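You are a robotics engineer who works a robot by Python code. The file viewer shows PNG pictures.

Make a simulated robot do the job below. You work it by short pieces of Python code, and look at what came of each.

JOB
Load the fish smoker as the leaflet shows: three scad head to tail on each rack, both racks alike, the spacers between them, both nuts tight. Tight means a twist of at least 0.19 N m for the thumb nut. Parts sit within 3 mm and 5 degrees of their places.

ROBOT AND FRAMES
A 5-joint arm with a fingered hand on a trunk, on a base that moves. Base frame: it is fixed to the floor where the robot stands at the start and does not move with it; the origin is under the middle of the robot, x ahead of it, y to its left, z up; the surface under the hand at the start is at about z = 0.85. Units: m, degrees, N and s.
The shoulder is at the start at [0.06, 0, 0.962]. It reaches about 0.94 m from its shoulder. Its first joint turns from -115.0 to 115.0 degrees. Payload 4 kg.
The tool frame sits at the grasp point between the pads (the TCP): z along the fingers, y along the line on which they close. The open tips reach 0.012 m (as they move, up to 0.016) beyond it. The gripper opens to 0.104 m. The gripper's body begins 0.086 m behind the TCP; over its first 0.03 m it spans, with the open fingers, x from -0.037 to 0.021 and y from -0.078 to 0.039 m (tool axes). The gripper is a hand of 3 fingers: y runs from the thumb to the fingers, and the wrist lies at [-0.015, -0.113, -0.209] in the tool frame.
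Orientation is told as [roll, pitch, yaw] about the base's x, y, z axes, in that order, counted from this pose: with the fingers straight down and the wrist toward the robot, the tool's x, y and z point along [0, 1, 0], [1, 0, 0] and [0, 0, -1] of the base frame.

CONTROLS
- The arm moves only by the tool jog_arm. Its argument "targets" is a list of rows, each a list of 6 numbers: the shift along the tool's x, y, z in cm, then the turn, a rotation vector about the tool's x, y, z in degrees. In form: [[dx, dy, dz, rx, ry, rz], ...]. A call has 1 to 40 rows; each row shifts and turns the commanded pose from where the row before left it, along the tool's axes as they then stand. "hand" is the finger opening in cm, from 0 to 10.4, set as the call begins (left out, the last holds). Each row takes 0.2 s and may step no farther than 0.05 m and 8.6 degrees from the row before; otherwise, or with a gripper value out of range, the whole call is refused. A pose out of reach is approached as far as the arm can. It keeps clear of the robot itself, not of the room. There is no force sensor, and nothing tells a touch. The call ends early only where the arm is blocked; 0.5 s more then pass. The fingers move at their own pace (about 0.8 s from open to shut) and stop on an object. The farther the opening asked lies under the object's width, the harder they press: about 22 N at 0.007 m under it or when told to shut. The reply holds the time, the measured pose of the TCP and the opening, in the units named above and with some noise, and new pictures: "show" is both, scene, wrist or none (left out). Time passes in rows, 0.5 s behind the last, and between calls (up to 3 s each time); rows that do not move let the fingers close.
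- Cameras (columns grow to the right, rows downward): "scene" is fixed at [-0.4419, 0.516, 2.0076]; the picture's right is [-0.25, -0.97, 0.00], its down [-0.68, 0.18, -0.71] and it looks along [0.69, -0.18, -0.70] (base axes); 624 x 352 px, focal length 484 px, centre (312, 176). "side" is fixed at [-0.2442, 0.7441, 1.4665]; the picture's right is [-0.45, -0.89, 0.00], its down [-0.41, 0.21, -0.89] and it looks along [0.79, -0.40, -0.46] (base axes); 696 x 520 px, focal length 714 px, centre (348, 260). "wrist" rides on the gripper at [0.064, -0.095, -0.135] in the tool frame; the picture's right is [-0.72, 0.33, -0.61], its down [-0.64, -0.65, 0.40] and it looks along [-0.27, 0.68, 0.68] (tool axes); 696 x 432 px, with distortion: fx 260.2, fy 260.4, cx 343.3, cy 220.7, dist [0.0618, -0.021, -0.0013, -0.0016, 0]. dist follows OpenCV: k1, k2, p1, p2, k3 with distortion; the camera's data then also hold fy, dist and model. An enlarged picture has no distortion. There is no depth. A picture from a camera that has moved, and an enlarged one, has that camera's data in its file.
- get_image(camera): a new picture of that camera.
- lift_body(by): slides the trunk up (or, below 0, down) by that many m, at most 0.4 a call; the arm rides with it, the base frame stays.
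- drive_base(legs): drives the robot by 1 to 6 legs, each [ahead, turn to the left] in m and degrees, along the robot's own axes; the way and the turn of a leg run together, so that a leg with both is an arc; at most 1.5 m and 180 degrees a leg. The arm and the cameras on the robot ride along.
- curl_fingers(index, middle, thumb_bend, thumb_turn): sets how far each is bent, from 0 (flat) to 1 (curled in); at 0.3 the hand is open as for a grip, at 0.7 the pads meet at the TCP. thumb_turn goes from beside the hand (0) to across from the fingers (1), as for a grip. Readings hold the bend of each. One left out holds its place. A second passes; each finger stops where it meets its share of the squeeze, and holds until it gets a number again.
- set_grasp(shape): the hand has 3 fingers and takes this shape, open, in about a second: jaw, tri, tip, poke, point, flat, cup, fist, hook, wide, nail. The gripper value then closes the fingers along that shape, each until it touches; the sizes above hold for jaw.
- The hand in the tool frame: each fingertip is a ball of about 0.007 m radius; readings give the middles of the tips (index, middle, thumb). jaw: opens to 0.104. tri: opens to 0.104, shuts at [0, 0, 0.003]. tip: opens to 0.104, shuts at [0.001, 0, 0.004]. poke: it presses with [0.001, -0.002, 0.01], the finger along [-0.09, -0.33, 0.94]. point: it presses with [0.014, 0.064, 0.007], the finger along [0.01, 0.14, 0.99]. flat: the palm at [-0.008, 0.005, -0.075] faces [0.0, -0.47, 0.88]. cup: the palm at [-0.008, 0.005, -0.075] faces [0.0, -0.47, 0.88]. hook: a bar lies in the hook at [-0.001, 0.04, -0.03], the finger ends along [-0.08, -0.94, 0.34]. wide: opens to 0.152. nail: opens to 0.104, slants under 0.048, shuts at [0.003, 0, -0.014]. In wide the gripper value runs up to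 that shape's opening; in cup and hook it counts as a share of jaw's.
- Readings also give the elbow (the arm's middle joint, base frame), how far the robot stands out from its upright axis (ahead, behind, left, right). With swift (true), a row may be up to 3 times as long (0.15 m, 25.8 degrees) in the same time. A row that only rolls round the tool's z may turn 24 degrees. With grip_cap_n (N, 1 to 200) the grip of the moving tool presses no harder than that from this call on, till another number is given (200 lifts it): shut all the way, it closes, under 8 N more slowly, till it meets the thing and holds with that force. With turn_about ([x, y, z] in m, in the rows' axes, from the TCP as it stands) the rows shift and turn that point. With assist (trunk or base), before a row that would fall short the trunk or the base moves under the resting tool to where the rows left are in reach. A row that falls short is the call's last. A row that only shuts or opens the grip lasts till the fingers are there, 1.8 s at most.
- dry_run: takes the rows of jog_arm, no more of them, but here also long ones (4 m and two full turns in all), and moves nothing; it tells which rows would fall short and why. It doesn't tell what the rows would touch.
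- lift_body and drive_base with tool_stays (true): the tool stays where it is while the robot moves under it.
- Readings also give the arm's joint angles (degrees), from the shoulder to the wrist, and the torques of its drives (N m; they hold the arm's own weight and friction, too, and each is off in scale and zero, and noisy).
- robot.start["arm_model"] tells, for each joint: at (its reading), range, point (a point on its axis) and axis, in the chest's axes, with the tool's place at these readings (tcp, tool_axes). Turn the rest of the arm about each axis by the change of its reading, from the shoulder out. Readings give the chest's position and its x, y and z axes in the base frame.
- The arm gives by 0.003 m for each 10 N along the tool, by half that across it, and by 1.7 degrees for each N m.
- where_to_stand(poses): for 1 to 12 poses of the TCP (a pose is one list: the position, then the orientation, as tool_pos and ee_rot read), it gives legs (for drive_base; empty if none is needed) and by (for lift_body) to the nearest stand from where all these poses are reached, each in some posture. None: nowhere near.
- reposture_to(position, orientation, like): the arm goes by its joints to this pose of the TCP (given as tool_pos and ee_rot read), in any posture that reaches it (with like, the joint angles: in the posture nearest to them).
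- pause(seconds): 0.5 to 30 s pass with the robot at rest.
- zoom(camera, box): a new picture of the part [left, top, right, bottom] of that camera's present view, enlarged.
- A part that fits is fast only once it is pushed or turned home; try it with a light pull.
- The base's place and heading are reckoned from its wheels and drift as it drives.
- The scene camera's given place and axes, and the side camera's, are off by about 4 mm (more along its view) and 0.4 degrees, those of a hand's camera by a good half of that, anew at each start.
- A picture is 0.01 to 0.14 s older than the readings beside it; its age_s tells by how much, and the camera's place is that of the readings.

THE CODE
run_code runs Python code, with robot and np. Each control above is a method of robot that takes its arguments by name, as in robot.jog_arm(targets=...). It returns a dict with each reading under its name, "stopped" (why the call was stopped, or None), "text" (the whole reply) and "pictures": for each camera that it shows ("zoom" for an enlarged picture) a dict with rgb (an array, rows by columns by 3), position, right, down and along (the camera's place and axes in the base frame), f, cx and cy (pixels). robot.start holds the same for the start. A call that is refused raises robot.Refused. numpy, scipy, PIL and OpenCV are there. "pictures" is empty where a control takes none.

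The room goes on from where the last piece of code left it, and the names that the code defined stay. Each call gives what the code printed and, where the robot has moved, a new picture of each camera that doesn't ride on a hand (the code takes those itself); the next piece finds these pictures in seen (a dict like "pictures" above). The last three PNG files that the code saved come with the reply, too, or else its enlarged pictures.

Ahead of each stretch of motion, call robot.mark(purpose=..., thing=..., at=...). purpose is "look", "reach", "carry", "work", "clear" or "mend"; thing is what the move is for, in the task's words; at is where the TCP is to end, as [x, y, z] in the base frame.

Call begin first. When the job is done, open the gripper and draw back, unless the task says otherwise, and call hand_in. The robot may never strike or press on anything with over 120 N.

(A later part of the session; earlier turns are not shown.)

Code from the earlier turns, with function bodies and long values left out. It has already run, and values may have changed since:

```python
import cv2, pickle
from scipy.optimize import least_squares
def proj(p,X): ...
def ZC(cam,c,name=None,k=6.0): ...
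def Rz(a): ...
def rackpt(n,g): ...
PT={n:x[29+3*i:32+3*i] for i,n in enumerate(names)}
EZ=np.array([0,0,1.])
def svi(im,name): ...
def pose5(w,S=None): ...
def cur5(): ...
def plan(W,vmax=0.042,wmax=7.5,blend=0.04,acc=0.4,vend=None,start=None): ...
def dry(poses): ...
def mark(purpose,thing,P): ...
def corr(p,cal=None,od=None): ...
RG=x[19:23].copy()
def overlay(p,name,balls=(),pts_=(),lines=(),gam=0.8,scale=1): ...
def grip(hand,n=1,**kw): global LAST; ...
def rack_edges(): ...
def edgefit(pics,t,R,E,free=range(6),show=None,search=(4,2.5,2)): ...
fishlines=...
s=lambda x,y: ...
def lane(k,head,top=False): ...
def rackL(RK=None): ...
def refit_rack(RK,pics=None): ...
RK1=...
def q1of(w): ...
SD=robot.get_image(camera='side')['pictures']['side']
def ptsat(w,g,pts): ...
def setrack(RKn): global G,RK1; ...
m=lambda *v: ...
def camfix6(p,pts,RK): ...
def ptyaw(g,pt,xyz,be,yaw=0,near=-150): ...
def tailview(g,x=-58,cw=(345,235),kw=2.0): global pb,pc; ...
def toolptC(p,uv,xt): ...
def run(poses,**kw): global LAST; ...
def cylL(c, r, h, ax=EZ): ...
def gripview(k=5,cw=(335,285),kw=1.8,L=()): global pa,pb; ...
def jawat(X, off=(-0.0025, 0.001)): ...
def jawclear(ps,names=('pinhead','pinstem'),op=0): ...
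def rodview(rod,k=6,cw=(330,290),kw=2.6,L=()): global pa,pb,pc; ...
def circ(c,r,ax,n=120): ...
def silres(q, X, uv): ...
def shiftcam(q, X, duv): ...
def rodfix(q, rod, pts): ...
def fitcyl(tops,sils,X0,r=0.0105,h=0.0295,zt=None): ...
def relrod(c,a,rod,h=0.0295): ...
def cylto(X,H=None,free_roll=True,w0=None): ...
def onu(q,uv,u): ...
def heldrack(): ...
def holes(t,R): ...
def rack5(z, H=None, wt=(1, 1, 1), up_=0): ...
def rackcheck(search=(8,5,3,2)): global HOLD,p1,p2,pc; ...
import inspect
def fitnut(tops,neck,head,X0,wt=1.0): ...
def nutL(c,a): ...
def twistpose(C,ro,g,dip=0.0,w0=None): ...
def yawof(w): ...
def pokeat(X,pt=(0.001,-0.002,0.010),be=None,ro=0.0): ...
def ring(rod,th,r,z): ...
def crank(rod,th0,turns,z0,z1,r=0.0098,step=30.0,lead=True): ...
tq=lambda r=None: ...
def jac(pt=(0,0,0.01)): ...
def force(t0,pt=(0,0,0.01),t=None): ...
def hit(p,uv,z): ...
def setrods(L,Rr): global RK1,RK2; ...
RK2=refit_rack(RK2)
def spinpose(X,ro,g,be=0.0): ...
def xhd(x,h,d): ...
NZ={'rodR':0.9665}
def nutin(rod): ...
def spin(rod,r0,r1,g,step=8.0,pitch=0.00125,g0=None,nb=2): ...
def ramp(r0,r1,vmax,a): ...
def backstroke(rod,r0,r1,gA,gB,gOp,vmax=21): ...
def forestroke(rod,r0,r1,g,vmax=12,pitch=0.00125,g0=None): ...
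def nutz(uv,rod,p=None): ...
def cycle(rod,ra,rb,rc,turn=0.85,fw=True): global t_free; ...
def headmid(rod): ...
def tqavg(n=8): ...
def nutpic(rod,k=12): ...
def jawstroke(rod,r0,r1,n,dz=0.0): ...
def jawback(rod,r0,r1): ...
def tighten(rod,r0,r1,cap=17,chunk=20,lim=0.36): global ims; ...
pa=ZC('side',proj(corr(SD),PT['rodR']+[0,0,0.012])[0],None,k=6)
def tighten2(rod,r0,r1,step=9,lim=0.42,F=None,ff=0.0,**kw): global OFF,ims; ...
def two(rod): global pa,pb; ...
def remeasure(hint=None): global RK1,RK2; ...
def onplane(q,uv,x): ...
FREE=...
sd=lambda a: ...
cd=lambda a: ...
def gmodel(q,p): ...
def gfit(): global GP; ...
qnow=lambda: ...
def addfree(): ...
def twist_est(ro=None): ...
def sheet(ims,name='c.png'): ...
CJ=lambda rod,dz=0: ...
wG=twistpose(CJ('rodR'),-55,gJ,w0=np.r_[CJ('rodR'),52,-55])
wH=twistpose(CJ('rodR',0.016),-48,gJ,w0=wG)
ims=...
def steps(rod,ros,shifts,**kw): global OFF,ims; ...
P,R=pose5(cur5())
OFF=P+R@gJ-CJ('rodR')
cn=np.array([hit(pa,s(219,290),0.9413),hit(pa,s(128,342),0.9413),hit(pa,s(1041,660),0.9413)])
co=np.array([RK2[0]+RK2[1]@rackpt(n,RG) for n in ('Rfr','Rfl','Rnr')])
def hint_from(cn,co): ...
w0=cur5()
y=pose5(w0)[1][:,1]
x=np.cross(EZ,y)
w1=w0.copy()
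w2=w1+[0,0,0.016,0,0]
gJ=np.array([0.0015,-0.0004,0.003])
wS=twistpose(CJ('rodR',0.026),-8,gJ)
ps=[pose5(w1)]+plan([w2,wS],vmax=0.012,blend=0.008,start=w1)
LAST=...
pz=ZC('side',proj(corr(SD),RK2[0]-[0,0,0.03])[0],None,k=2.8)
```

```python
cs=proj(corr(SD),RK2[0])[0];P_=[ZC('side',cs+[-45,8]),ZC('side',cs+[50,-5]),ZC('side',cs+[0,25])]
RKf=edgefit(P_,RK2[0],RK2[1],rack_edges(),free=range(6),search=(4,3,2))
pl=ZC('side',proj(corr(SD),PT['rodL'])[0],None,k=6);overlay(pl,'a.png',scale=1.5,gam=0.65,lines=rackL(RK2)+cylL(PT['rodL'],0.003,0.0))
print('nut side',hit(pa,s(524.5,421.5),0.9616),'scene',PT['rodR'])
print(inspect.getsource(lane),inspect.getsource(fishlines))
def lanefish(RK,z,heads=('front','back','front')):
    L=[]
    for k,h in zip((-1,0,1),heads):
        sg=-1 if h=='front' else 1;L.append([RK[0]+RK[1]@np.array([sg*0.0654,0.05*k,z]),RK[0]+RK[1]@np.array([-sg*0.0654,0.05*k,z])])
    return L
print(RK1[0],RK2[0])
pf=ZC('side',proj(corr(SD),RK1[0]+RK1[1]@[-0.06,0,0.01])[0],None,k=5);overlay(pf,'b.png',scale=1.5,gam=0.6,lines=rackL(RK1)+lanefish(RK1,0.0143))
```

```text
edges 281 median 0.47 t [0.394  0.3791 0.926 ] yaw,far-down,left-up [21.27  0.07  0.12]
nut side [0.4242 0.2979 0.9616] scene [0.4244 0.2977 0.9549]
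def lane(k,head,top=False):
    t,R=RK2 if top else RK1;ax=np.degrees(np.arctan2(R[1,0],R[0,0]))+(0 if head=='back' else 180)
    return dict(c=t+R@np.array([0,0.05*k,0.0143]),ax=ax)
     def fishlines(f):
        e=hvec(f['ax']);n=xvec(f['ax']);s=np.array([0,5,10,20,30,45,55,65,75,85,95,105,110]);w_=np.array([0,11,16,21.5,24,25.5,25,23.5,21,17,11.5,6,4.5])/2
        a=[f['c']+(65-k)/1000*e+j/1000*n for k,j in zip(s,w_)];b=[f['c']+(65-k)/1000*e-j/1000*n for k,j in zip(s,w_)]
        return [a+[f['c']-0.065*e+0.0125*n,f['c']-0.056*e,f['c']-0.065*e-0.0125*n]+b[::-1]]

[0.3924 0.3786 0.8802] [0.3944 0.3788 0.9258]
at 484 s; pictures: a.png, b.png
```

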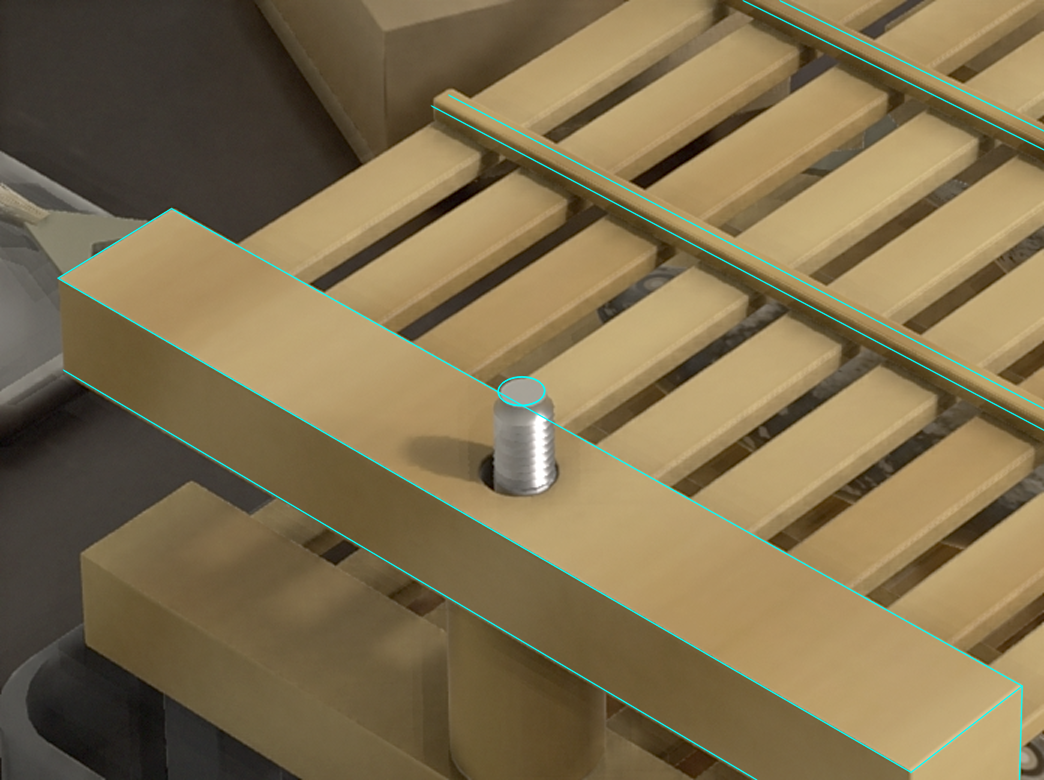

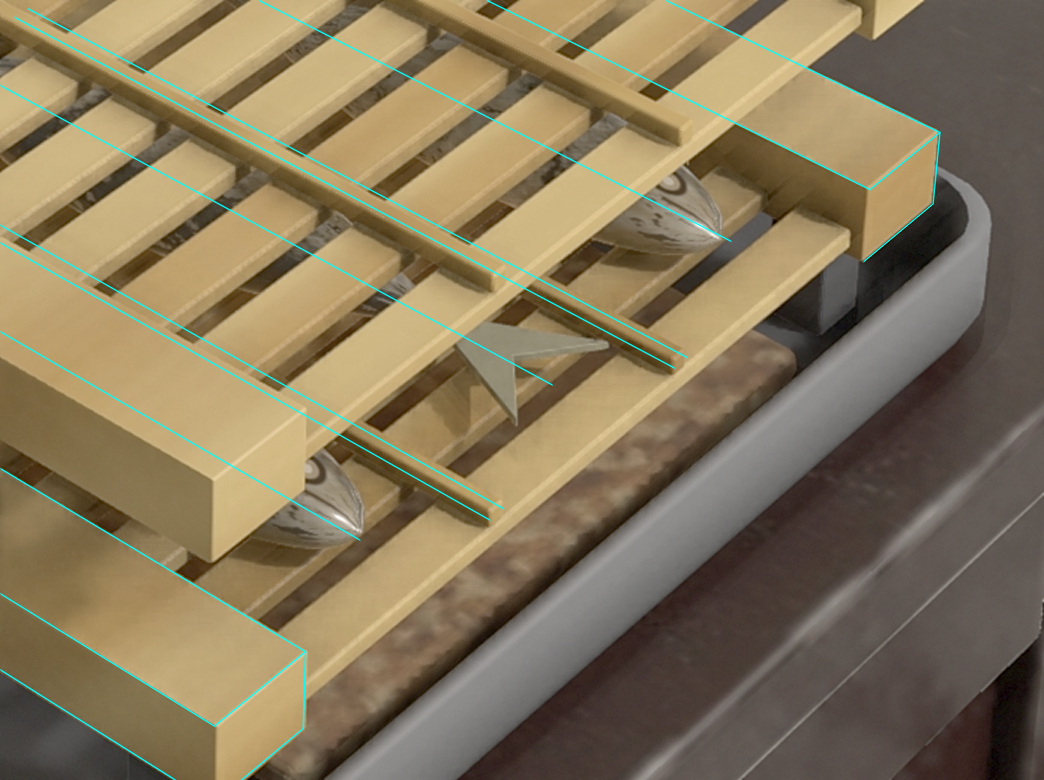

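```python
RK2=(RKf[0],Rz(np.degrees(np.arctan2(RKf[1][1,0],RKf[1][0,0]))));RK2[0][2]=0.9258;RK2[0][:2]=[0.3943,0.3789]
setrods(hit(pl,s(524,392),0.9549),hit(pa,s(524.5,421.5),0.9616))
RK2=refit_rack(RK2,P_)
CJ=lambda rod,dz=0:np.r_[PT[rod][:2],NZ[rod]-0.0045+dz]
gJ=np.array([0.001,-0.0008,0.003])
wG=twistpose(CJ('rodR'),-18,gJ)
ps=[pose5(cur5())]+plan([wG],vmax=0.008);print(len(ps))
mark('reach','thumb nut',wG)
if dry(ps):
    run(ps,hand=3.6);addfree()
    grip(2.0,n=2,grip_cap_n=200);twist_est()
two('rodR');ims=[nutpic('rodR')];sheet(ims)
```

```text
shift mm [-0.3 -0.   0. ] turn 0.14 span 0.1731 0.1734
edges 280 median 0.74 t [0.3944 0.3788 0.9258] yaw,far-down,left-up [21.25  0.    0.  ]
7
7 rows: every row is in reach
t 486.5 stopped None | true [0.4237 0.2972 0.9599] uv [0.5045 0.1155] rpy [-11.   -0.2  67.2] | err mm [-1.2 -1.3 -0.3] deg [ 0.2 -0.  -0.1]
   w 0.0375 bend [0.57, 0.56, 0.55, 1.0] tips [[0.0063, 0.0235, 0.0045], [-0.0113, 0.0246, 0.0037], [0.0015, -0.0242, 0.0018]] q [ 59.7  35.2 115.2  -8.8 -17.9] tq [ -0.11 -15.16  -4.37  -0.63   0.05] trunk [-0.714, 0.276]
t 488.2 stopped None | true [0.4234 0.2975 0.96  ] uv [0.5043 0.1159] rpy [-11.   -0.2  67.2] | err mm [-1.6 -1.  -0.2] deg [ 0.2 -0.  -0.1]
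   w 0.0228 bend [0.62, 0.62, 0.61, 1.0] tips [[0.0063, 0.0173, 0.0042], [-0.0117, 0.0174, 0.0046], [0.0001, -0.0182, 0.0016]] q [ 59.7  35.2 115.2  -8.9 -17.9] tq [  0.2  -15.11  -4.47  -0.26   0.07] trunk [-0.714, 0.276]
  roll -18 F x,y,z [-0.4  1.1 -0.5] roll resid -0.048 -> twist -0.062
at 488 s; pictures: scene, side, a.png, b.png, c.png
```

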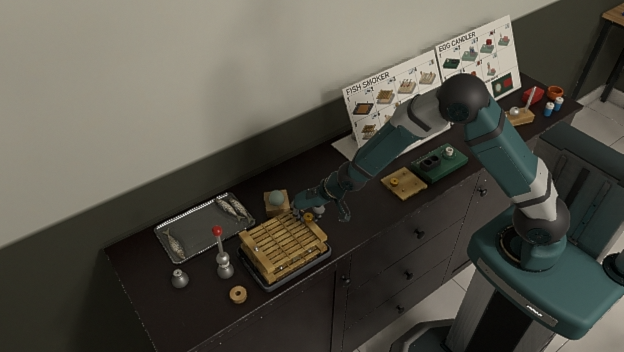

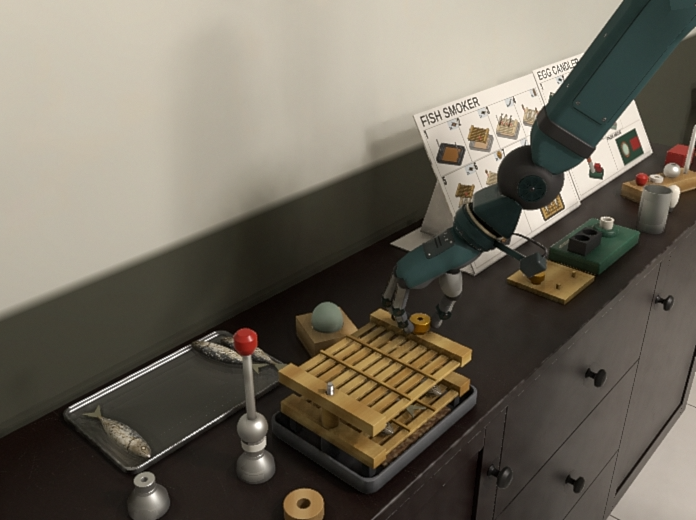

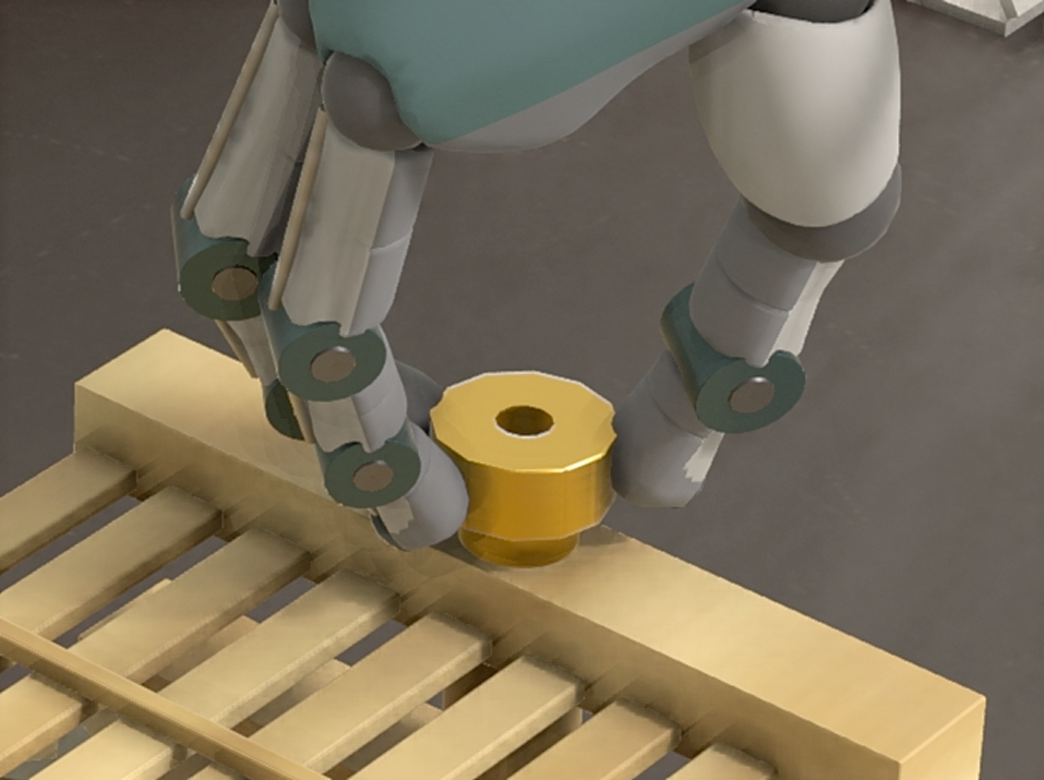

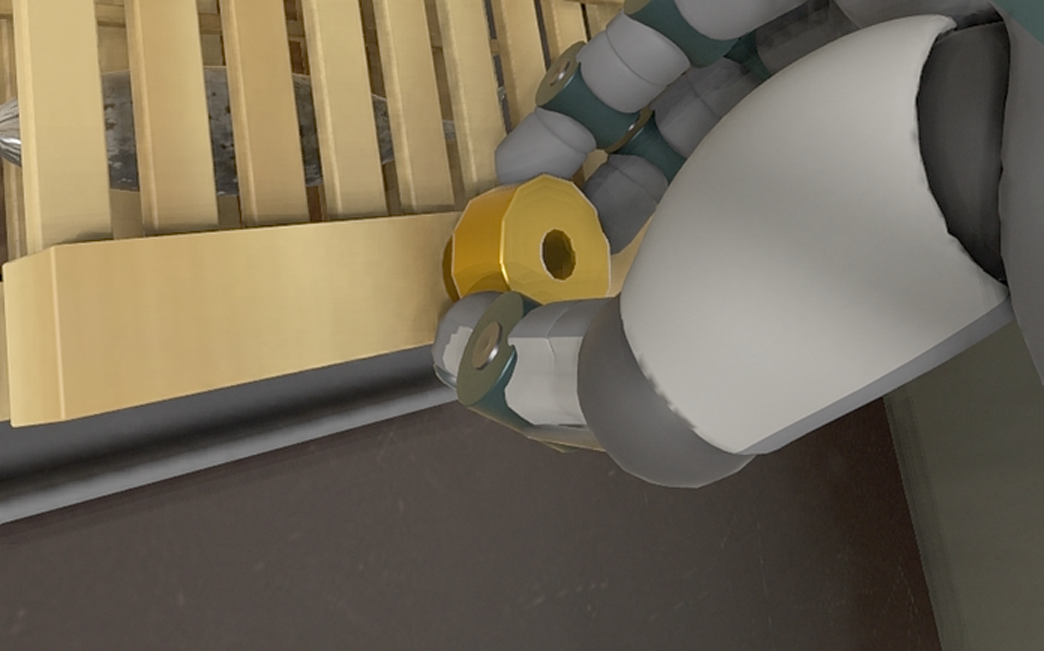

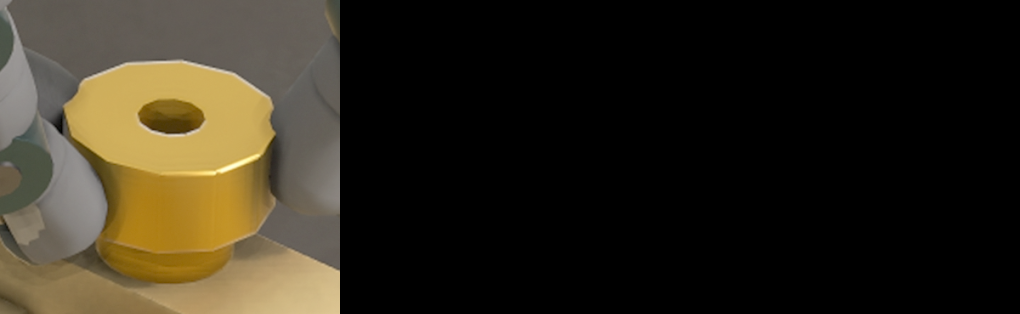

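```python
def steps(rod,ros,shifts=None,lim=0.40,**kw):
    global ims,OFF
    ims=[nutpic(rod)];wr=[ZC('wrist',(345,262),None,k=6)['rgb']]
    for i,ro in enumerate(ros):
        sh=(0,0,0) if shifts is None else shifts[i]
        y=pose5(cur5())[1][:,1];x=np.cross(EZ,y);OFF+=(sh[0]*x+sh[1]*y+sh[2]*EZ)/1000
        w=twistpose(CJ(rod)+OFF,ro,gJ);wm=(w+cur5())/2
        run([pose5(wm),pose5(w)],**kw);T,F=twist_est();ims.append(nutpic(rod));wr.append(ZC('wrist',(345,262),None,k=6)['rgb'])
        t=np.array(LAST['fingertips'])
        if T>lim or np.hypot(*F[:2])>7.5 or t[1,1]-t[0,1]>0.0055: break
    sheet(ims)
OFF=np.zeros(3)
mark('work','thumb nut',twistpose(CJ('rodR'),14,gJ))
steps('rodR',[-10,-2,6,14],[(0,0.3,-0.3),(0,0,-0.2),(0,0,0),(0,0,0)])
two('rodR')
```

```text
t 489.1 stopped None | true [0.4229 0.2981 0.9587] uv [0.5041 0.1166] rpy [-6.2  0.  60.7] | err mm [-2.4 -0.5 -1.1] deg [-0.1 -0.1  0.3]
   w 0.0234 bend [0.62, 0.62, 0.61, 1.0] tips [[0.006, 0.0173, 0.0042], [-0.0104, 0.0178, 0.003], [-0.0018, -0.0177, 0.0023]] q [ 60.2  35.4 114.6  -7.3 -10.2] tq [  0.65 -12.95  -3.32   0.14   0.08] trunk [-0.714, 0.276]
  roll -10 F x,y,z [0.6 0.8 3.7] roll resid 0.018 -> twist 0.022
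t 489.9 stopped None | true [0.4228 0.2998 0.9594] uv [0.5046 0.1182] rpy [-1.3 -0.3 53.7] | err mm [-2.8  1.5 -0.2] deg [ 0.2 -0.3  0.3]
   w 0.0233 bend [0.63, 0.62, 0.61, 1.0] tips [[0.006, 0.0173, 0.0042], [-0.0105, 0.0185, 0.0025], [-0.0018, -0.0177, 0.0023]] q [ 60.6  35.4 114.7  -7.4  -2.1] tq [  2.41 -13.26  -3.06   0.19   0.03] trunk [-0.714, 0.276]
  roll -2 F x,y,z [3.9 1.7 2.8] roll resid 0.106 -> twist 0.133
t 490.8 stopped None | true [0.4225 0.2998 0.9587] uv [0.5044 0.1184] rpy [ 3.5 -0.3 47. ] | err mm [-3.2  1.9 -0.8] deg [ 0.1 -0.3  0.5]
   w 0.0225 bend [0.63, 0.61, 0.61, 1.0] tips [[0.006, 0.0173, 0.0042], [-0.0115, 0.0191, 0.0048], [0.0002, -0.0185, 0.0021]] q [ 61.1  35.4 115.   -7.8   5.7] tq [  2.65 -14.62  -2.92   0.11  -0.01] trunk [-0.714, 0.276]
  roll 6 F x,y,z [ 4.7  2.8 -0.2] roll resid 0.078 -> twist 0.098
t 491.6 stopped None | true [0.4238 0.2992 0.9582] uv [0.5053 0.1174] rpy [ 8.5  0.  39.9] | err mm [-2.1  1.6 -1.2] deg [-0.  -0.   0.3]
   w 0.0232 bend [0.63, 0.61, 0.61, 1.0] tips [[0.0066, 0.017, 0.0043], [-0.0115, 0.0191, 0.0048], [0.0002, -0.0185, 0.0021]] q [ 61.7  35.4 115.9  -9.2  13.9] tq [  2.25 -14.54  -3.38  -0.25   0.04] trunk [-0.714, 0.276]
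  roll 14 F x,y,z [3.8 0.4 0.8] roll resid 0.074 -> twist 0.094
at 492 s; pictures: scene, side, c.png, a.png, b.png
```

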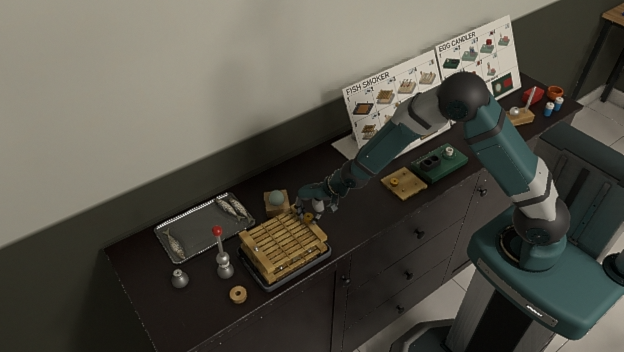

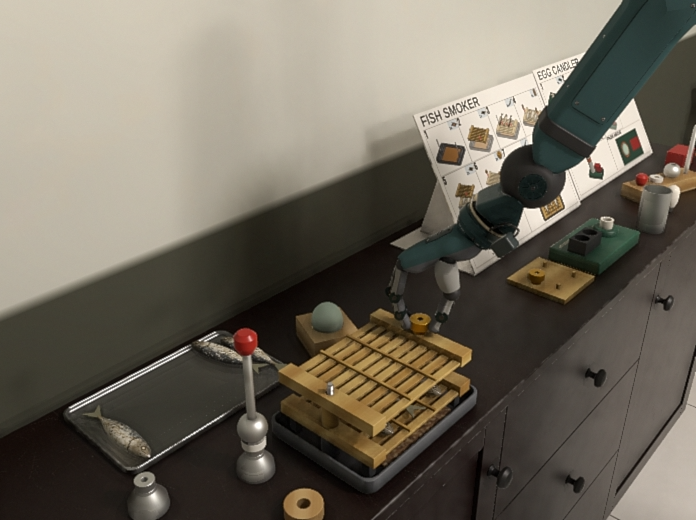

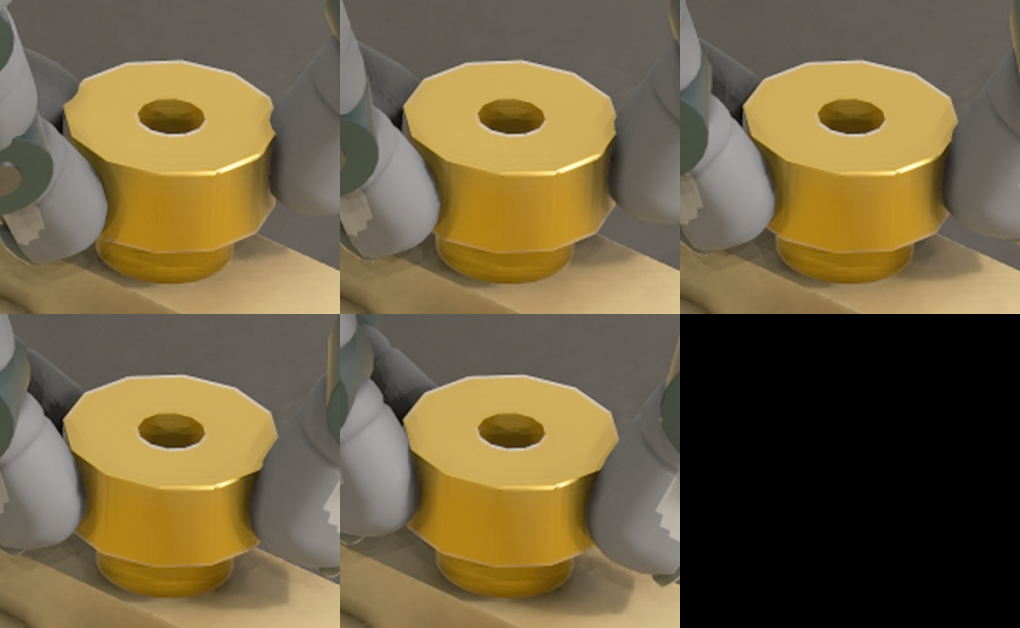

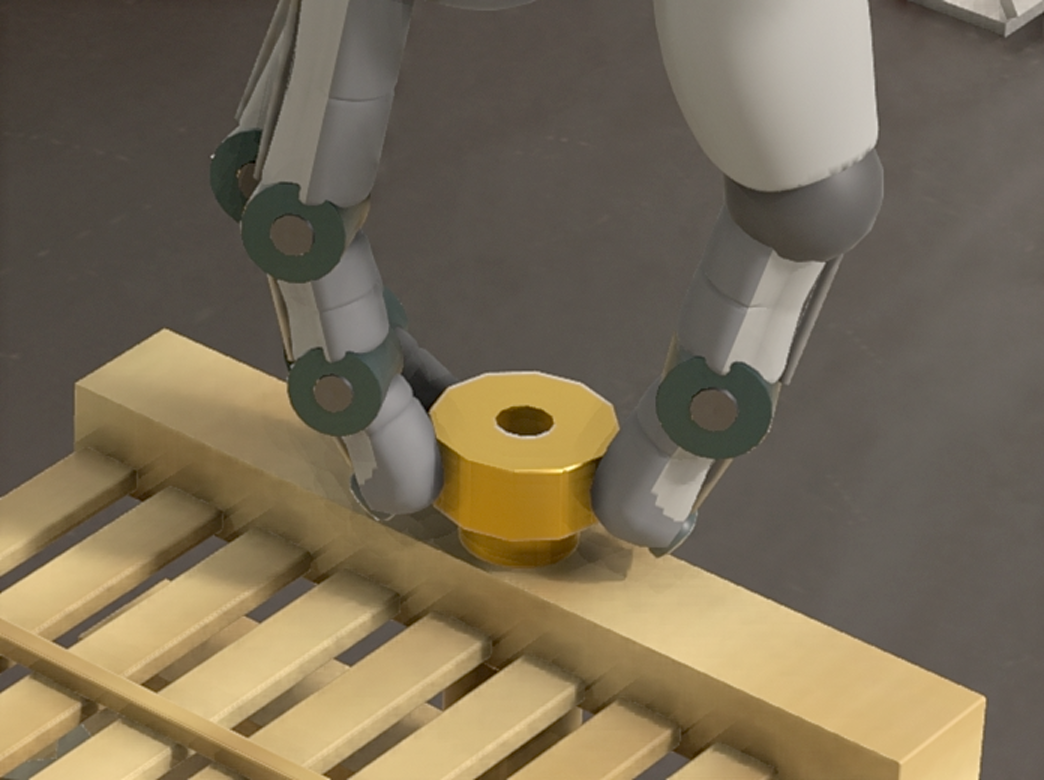

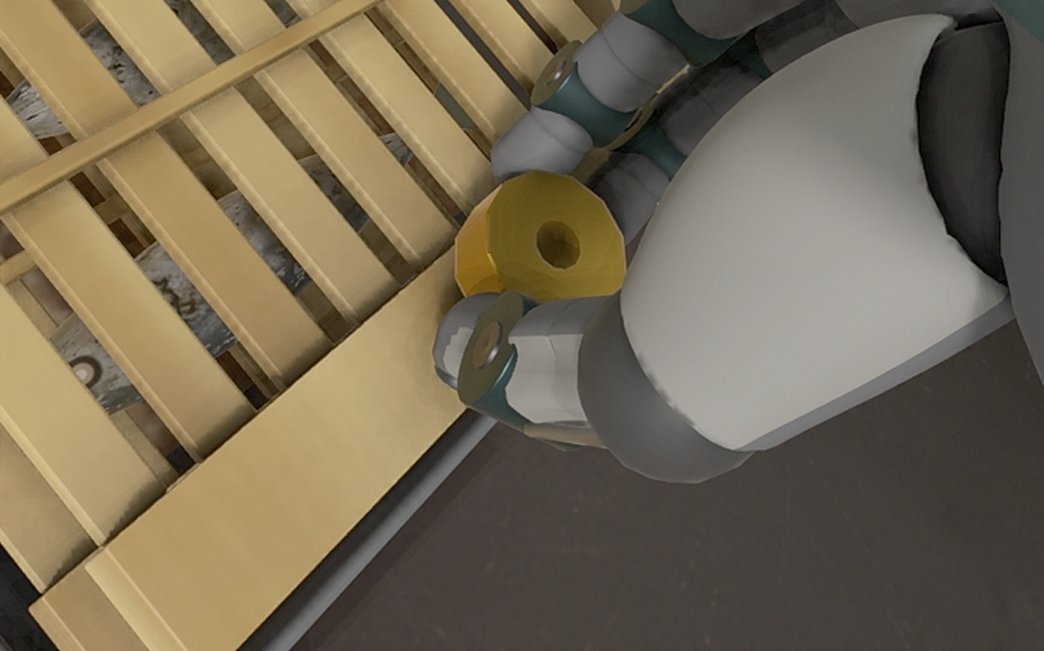

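```python
r_=robot.dry_run(targets=[[0,0,0,0,0,0]]);print(r_.keys(),r_['text'])
gJ=np.array([0.0022,-0.0016,0.003]);OFF=np.zeros(3)
ps=jawback('rodR',14,-14)
mark('reach','thumb nut',ps[-1][0])
run([pose5(cur5())]+ps,hand=3.4);addfree();gfit()
grip(1.3,n=2,grip_cap_n=200);twist_est()
two('rodR');ims=[nutpic('rodR')];sheet(ims)
```

```text
dict_keys(['stopped', 'text', 'every row is in reach', 'fingertips at the last pose, as now bent (base frame)', 'pictures']) every row is in reach
fingertips at the last pose, as now bent (base frame): [[0.452, 0.282, 0.955], [0.464, 0.269, 0.952], [0.428, 0.255, 0.956]]
t 494.2 stopped None | true [0.4259 0.2973 0.9597] uv [0.5065 0.1148] rpy [-8.6  0.  63.7] | err mm [-0.6 -1.2 -1.1] deg [-0.  -0.1 -0. ]
   w 0.0336 bend [0.57, 0.57, 0.57, 1.0] tips [[0.0063, 0.0242, 0.0033], [-0.0109, 0.0237, 0.0043], [-0.0002, -0.0243, 0.0033]] q [ 60.1  35.2 114.7  -7.8 -14.1] tq [ -0.28 -14.69  -4.53  -0.62   0.13] trunk [-0.714, 0.276]
gravity fit [ 1.08 -0.01  0.    6.81  0.22  0.05 16.03  0.19  0.12  0.07  0.06  0.01] rms 1.14
t 495.7 stopped None | true [0.4255 0.2978 0.9592] uv [0.5064 0.1154] rpy [-8.6  0.  63.8] | err mm [-0.9 -0.7 -1.6] deg [-0.  -0.1  0.1]
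   w 0.0198 bend [0.62, 0.63, 0.62, 1.0] tips [[0.0061, 0.0176, 0.0039], [-0.0108, 0.0169, 0.0044], [-0.0009, -0.0172, 0.0028]] q [ 60.   35.3 114.7  -7.9 -14.2] tq [  0.23 -15.31  -4.28  -0.59   0.13] trunk [-0.714, 0.276]
  roll -14 F x,y,z [ 0. -0.  0.] roll resid 0.019 -> twist 0.025
at 496 s; pictures: scene, side, a.png, b.png, c.png
```

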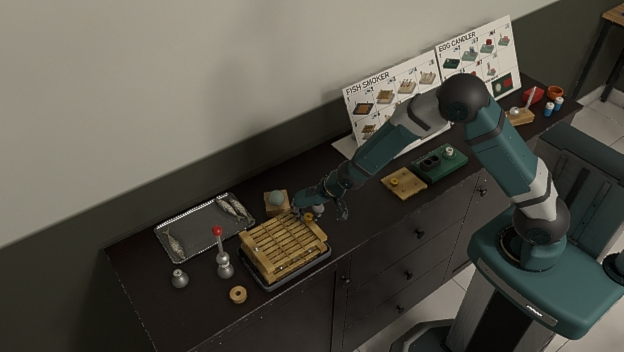

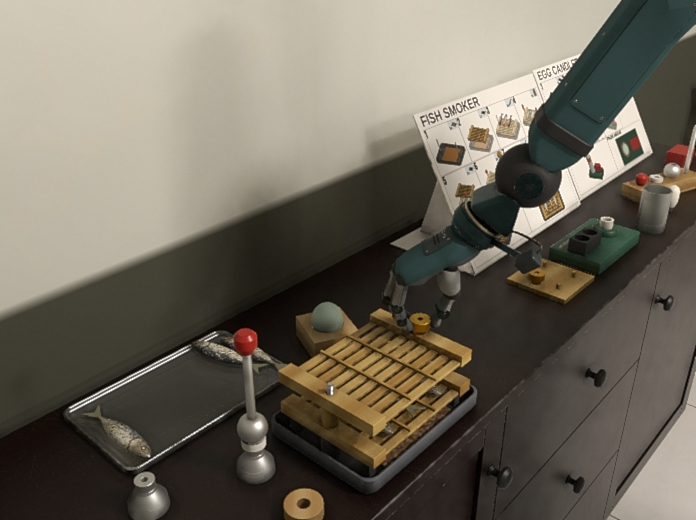

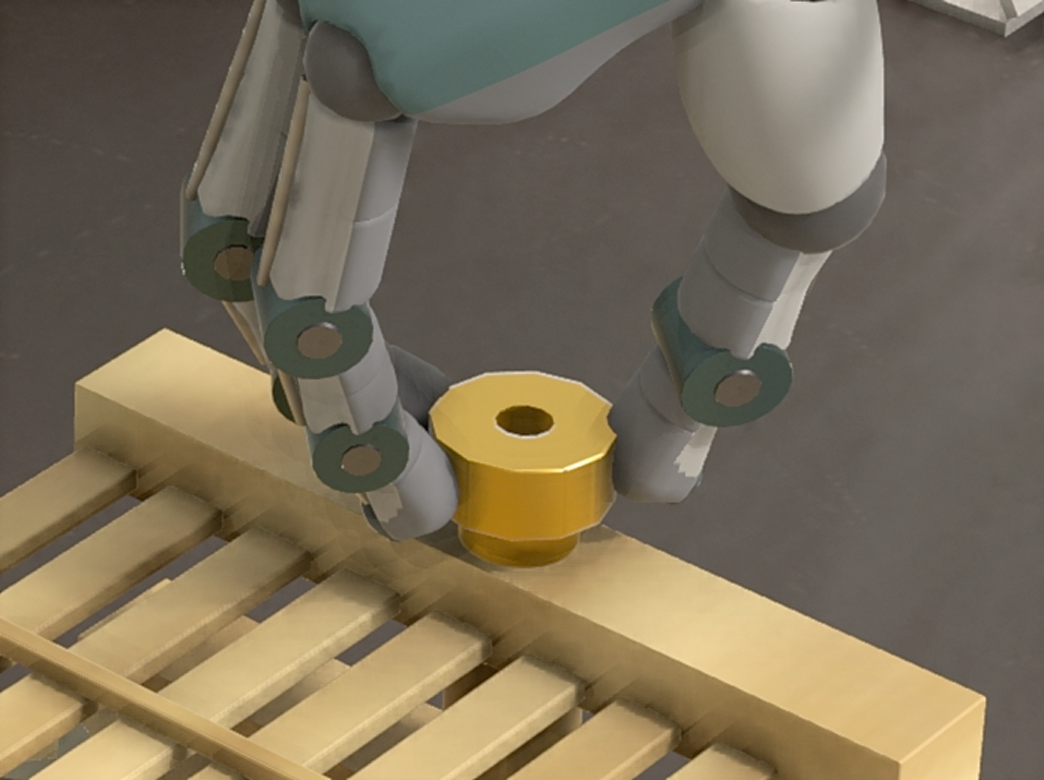

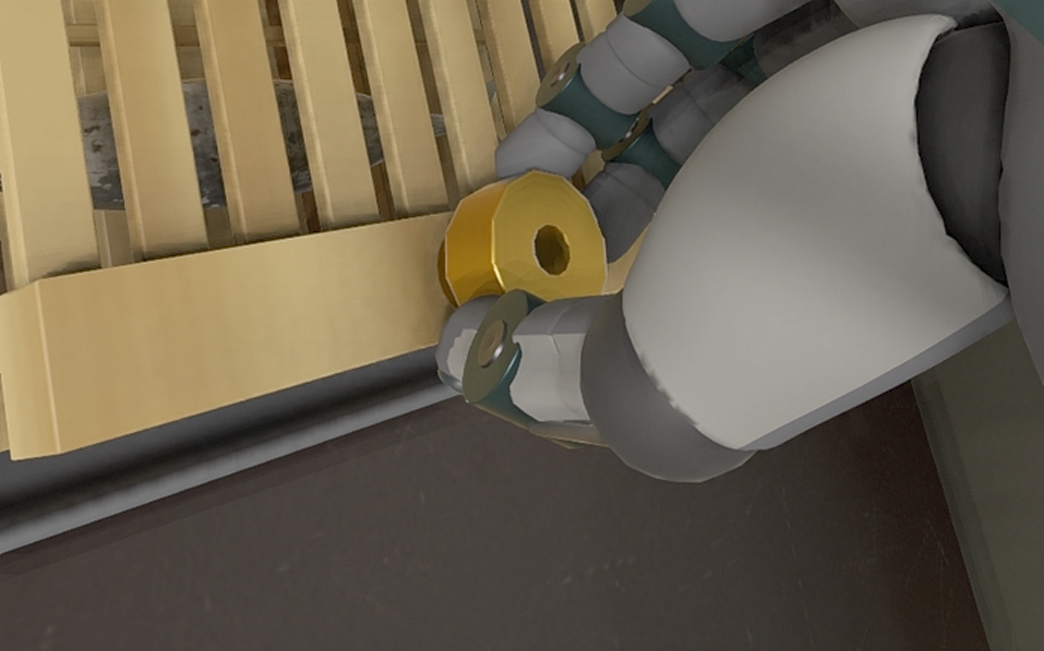

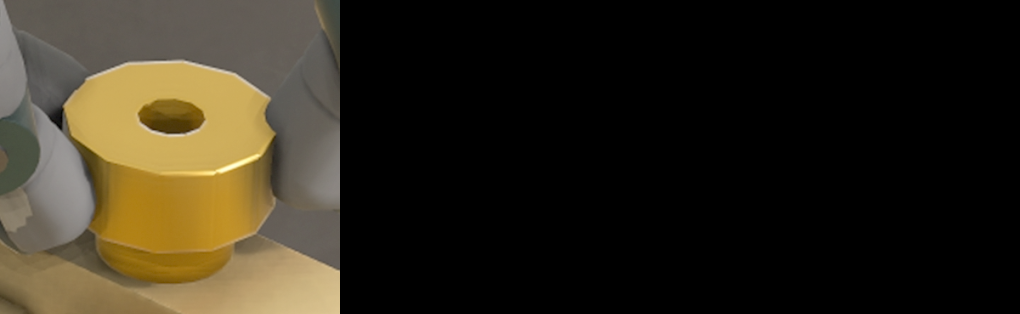

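```python
mark('work','thumb nut',twistpose(CJ('rodR'),14,gJ))
steps('rodR',[-6,2,9,16],[(0,0,-0.4),(0,0,-0.3),(0,0,0),(0,0,0)])
two('rodR')
```

```text
t 496.5 stopped None | true [0.4259 0.2976 0.9593] uv [0.5066 0.1151] rpy [-3.8 -0.2 57.2] | err mm [-0.9 -0.5 -0.5] deg [ 0.1 -0.3  0.4]
   w 0.0195 bend [0.62, 0.63, 0.62, 1.0] tips [[0.0061, 0.0176, 0.0039], [-0.0108, 0.0169, 0.0044], [-0.0021, -0.0182, 0.0034]] q [ 60.5  35.4 114.5  -7.3  -6.3] tq [  0.   -13.19  -2.67   0.12   0.19] trunk [-0.714, 0.276]
  roll -6 F x,y,z [-0.5  1.4  3.2] roll resid 0.103 -> twist 0.130
t 497.5 stopped None | true [0.425  0.2964 0.9581] uv [0.5054 0.1143] rpy [ 1.1  0.1 50. ] | err mm [-2.  -1.3 -1.2] deg [-0.1 -0.   0.2]
   w 0.0193 bend [0.62, 0.64, 0.62, 1.0] tips [[0.0064, 0.0179, 0.0035], [-0.0125, 0.0153, 0.0041], [-0.0033, -0.0171, 0.0017]] q [ 61.2  35.4 114.6  -7.    1.9] tq [ -0.77 -13.31  -2.14   0.24   0.19] trunk [-0.714, 0.276]
  roll 2 F x,y,z [-1.6  2.6  2.6] roll resid 0.078 -> twist 0.098
t 498.2 stopped None | true [0.4252 0.2964 0.9584] uv [0.5056 0.1142] rpy [ 5.2  0.1 44.2] | err mm [-1.9 -0.8 -0.7] deg [-0.2 -0.1  0.4]
   w 0.0192 bend [0.62, 0.63, 0.62, 1.0] tips [[0.0064, 0.0179, 0.0035], [-0.0125, 0.0153, 0.0041], [-0.0033, -0.0171, 0.0017]] q [ 61.6  35.3 115.3  -8.    8.6] tq [ -0.29 -14.76  -3.53  -0.15   0.35] trunk [-0.714, 0.276]
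  roll 9 F x,y,z [-0.6  2.  -0.1] roll resid 0.239 -> twist 0.301
t 498.9 stopped None | true [0.4255 0.296  0.9583] uv [0.5057 0.1137] rpy [ 9.5 -0.2 38.3] | err mm [-1.7 -0.7 -0.6] deg [-0.1 -0.3  0.5]
   w 0.0192 bend [0.62, 0.63, 0.62, 1.0] tips [[0.0064, 0.0179, 0.0035], [-0.0104, 0.0167, 0.0036], [-0.0033, -0.0171, 0.0017]] q [ 62.   35.3 116.4 -10.   15.5] tq [ -0.47 -12.55  -2.92   0.24   0.31] trunk [-0.714, 0.276]
  roll 16 F x,y,z [-1.   1.2  4.1] roll resid 0.246 -> twist 0.312
at 499 s; pictures: scene, side, c.png, a.png, b.png
```

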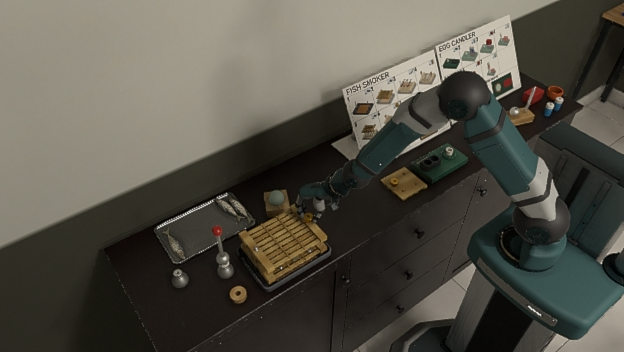

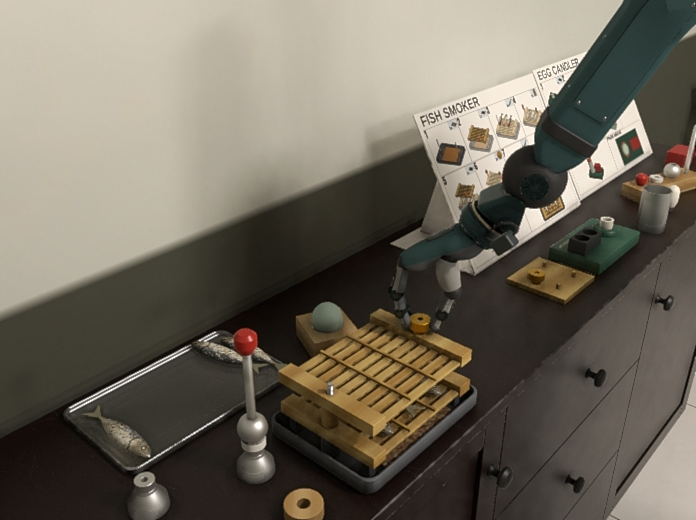

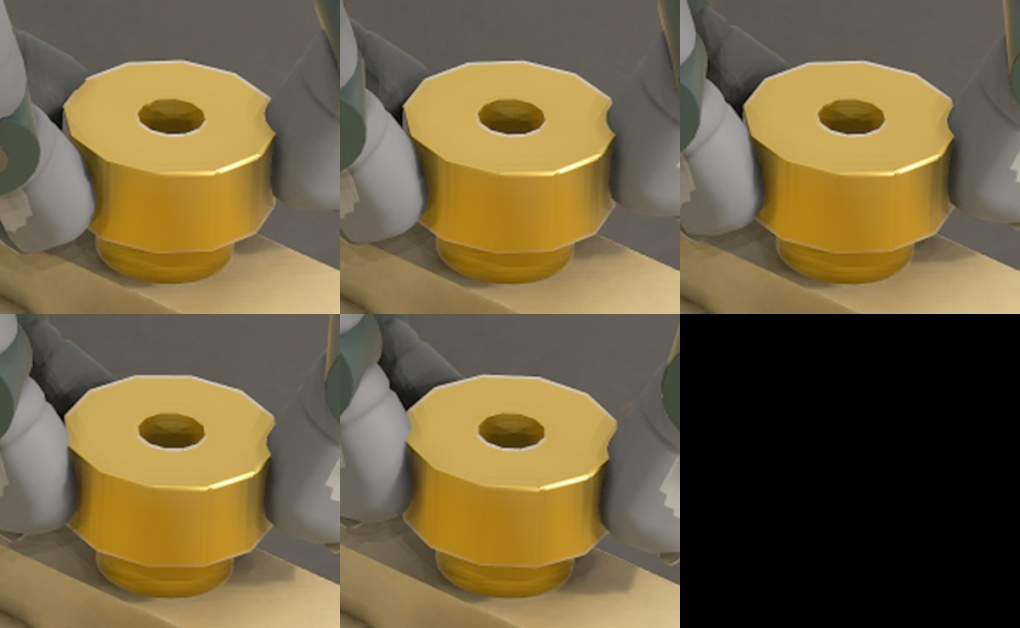

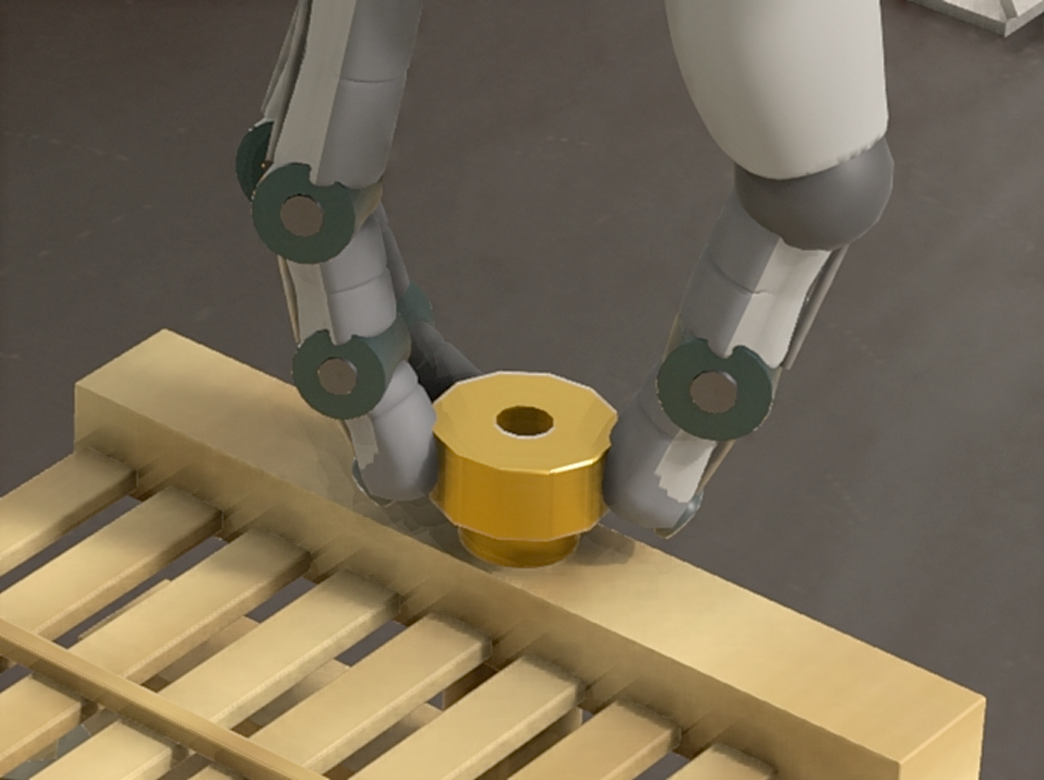

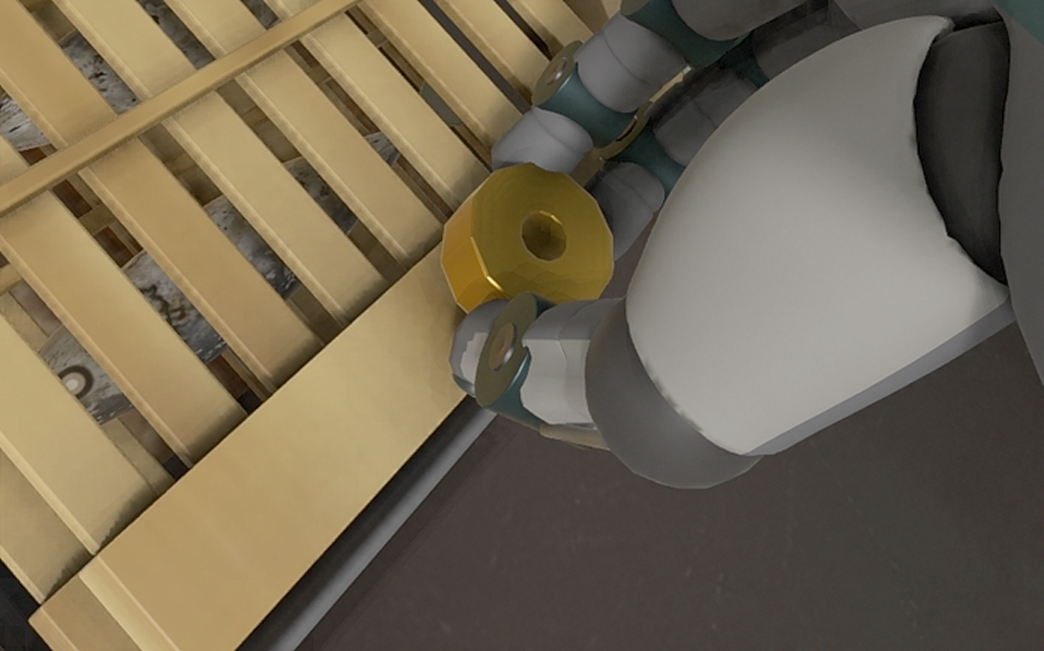

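```python
mark('work','thumb nut',twistpose(CJ('rodR'),36,gJ))
steps('rodR',[23,30,37],[(0,0,-0.4),(0,0,-0.4),(0,0,-0.3)],lim=0.46)
two('rodR')
```

```text
t 499.8 stopped None | true [0.4255 0.2963 0.9578] uv [0.5058 0.114 ] rpy [14.2 -0.2 32.3] | err mm [-1.6  0.  -0.5] deg [-0.  -0.2  0.3]
   w 0.0193 bend [0.62, 0.64, 0.62, 0.99] tips [[0.006, 0.0182, 0.0039], [-0.0104, 0.0167, 0.0036], [0.0048, -0.0176, 0.0022]] q [ 62.4  35.4 117.7 -12.6  22.7] tq [ -0.07 -13.01  -2.45   0.08   0.3 ] trunk [-0.714, 0.276]
  roll 23 F x,y,z [0.  1.5 3. ] roll resid 0.265 -> twist 0.343
t 500.6 stopped None | true [0.4246 0.2967 0.9577] uv [0.5051 0.1147] rpy [19.  -0.2 26.9] | err mm [-2.4  0.8  0. ] deg [-0.1 -0.2  0.6]
   w 0.0196 bend [0.62, 0.63, 0.62, 1.0] tips [[0.006, 0.0182, 0.0039], [-0.0124, 0.0178, 0.0029], [0.0025, -0.0165, 0.0015]] q [ 62.7  35.5 119.4 -16.   29.6] tq [  1.75 -11.58  -1.27   0.95   0.11] trunk [-0.714, 0.276]
  roll 30 F x,y,z [4.4 2.4 4.5] roll resid 0.271 -> twist 0.360
t 501.4 stopped None | true [0.4247 0.296  0.9573] uv [0.5049 0.114 ] rpy [24.4 -0.1 20.9] | err mm [-2.2  0.5  0.2] deg [ 0.  -0.1  0.1]
   w 0.0181 bend [0.64, 0.67, 0.63, 0.99] tips [[0.006, 0.0157, 0.0036], [-0.0102, 0.0117, 0.0022], [0.005, -0.0125, 0.0019]] q [ 63.   36.  121.4 -20.9  37. ] tq [ -1.21 -12.14  -2.92   0.     0.16] trunk [-0.714, 0.276]
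  roll 37 F x,y,z [-3.   0.1  5.6] roll resid 0.096 -> twist 0.131
at 501 s; pictures: scene, side, c.png, a.png, b.png
```

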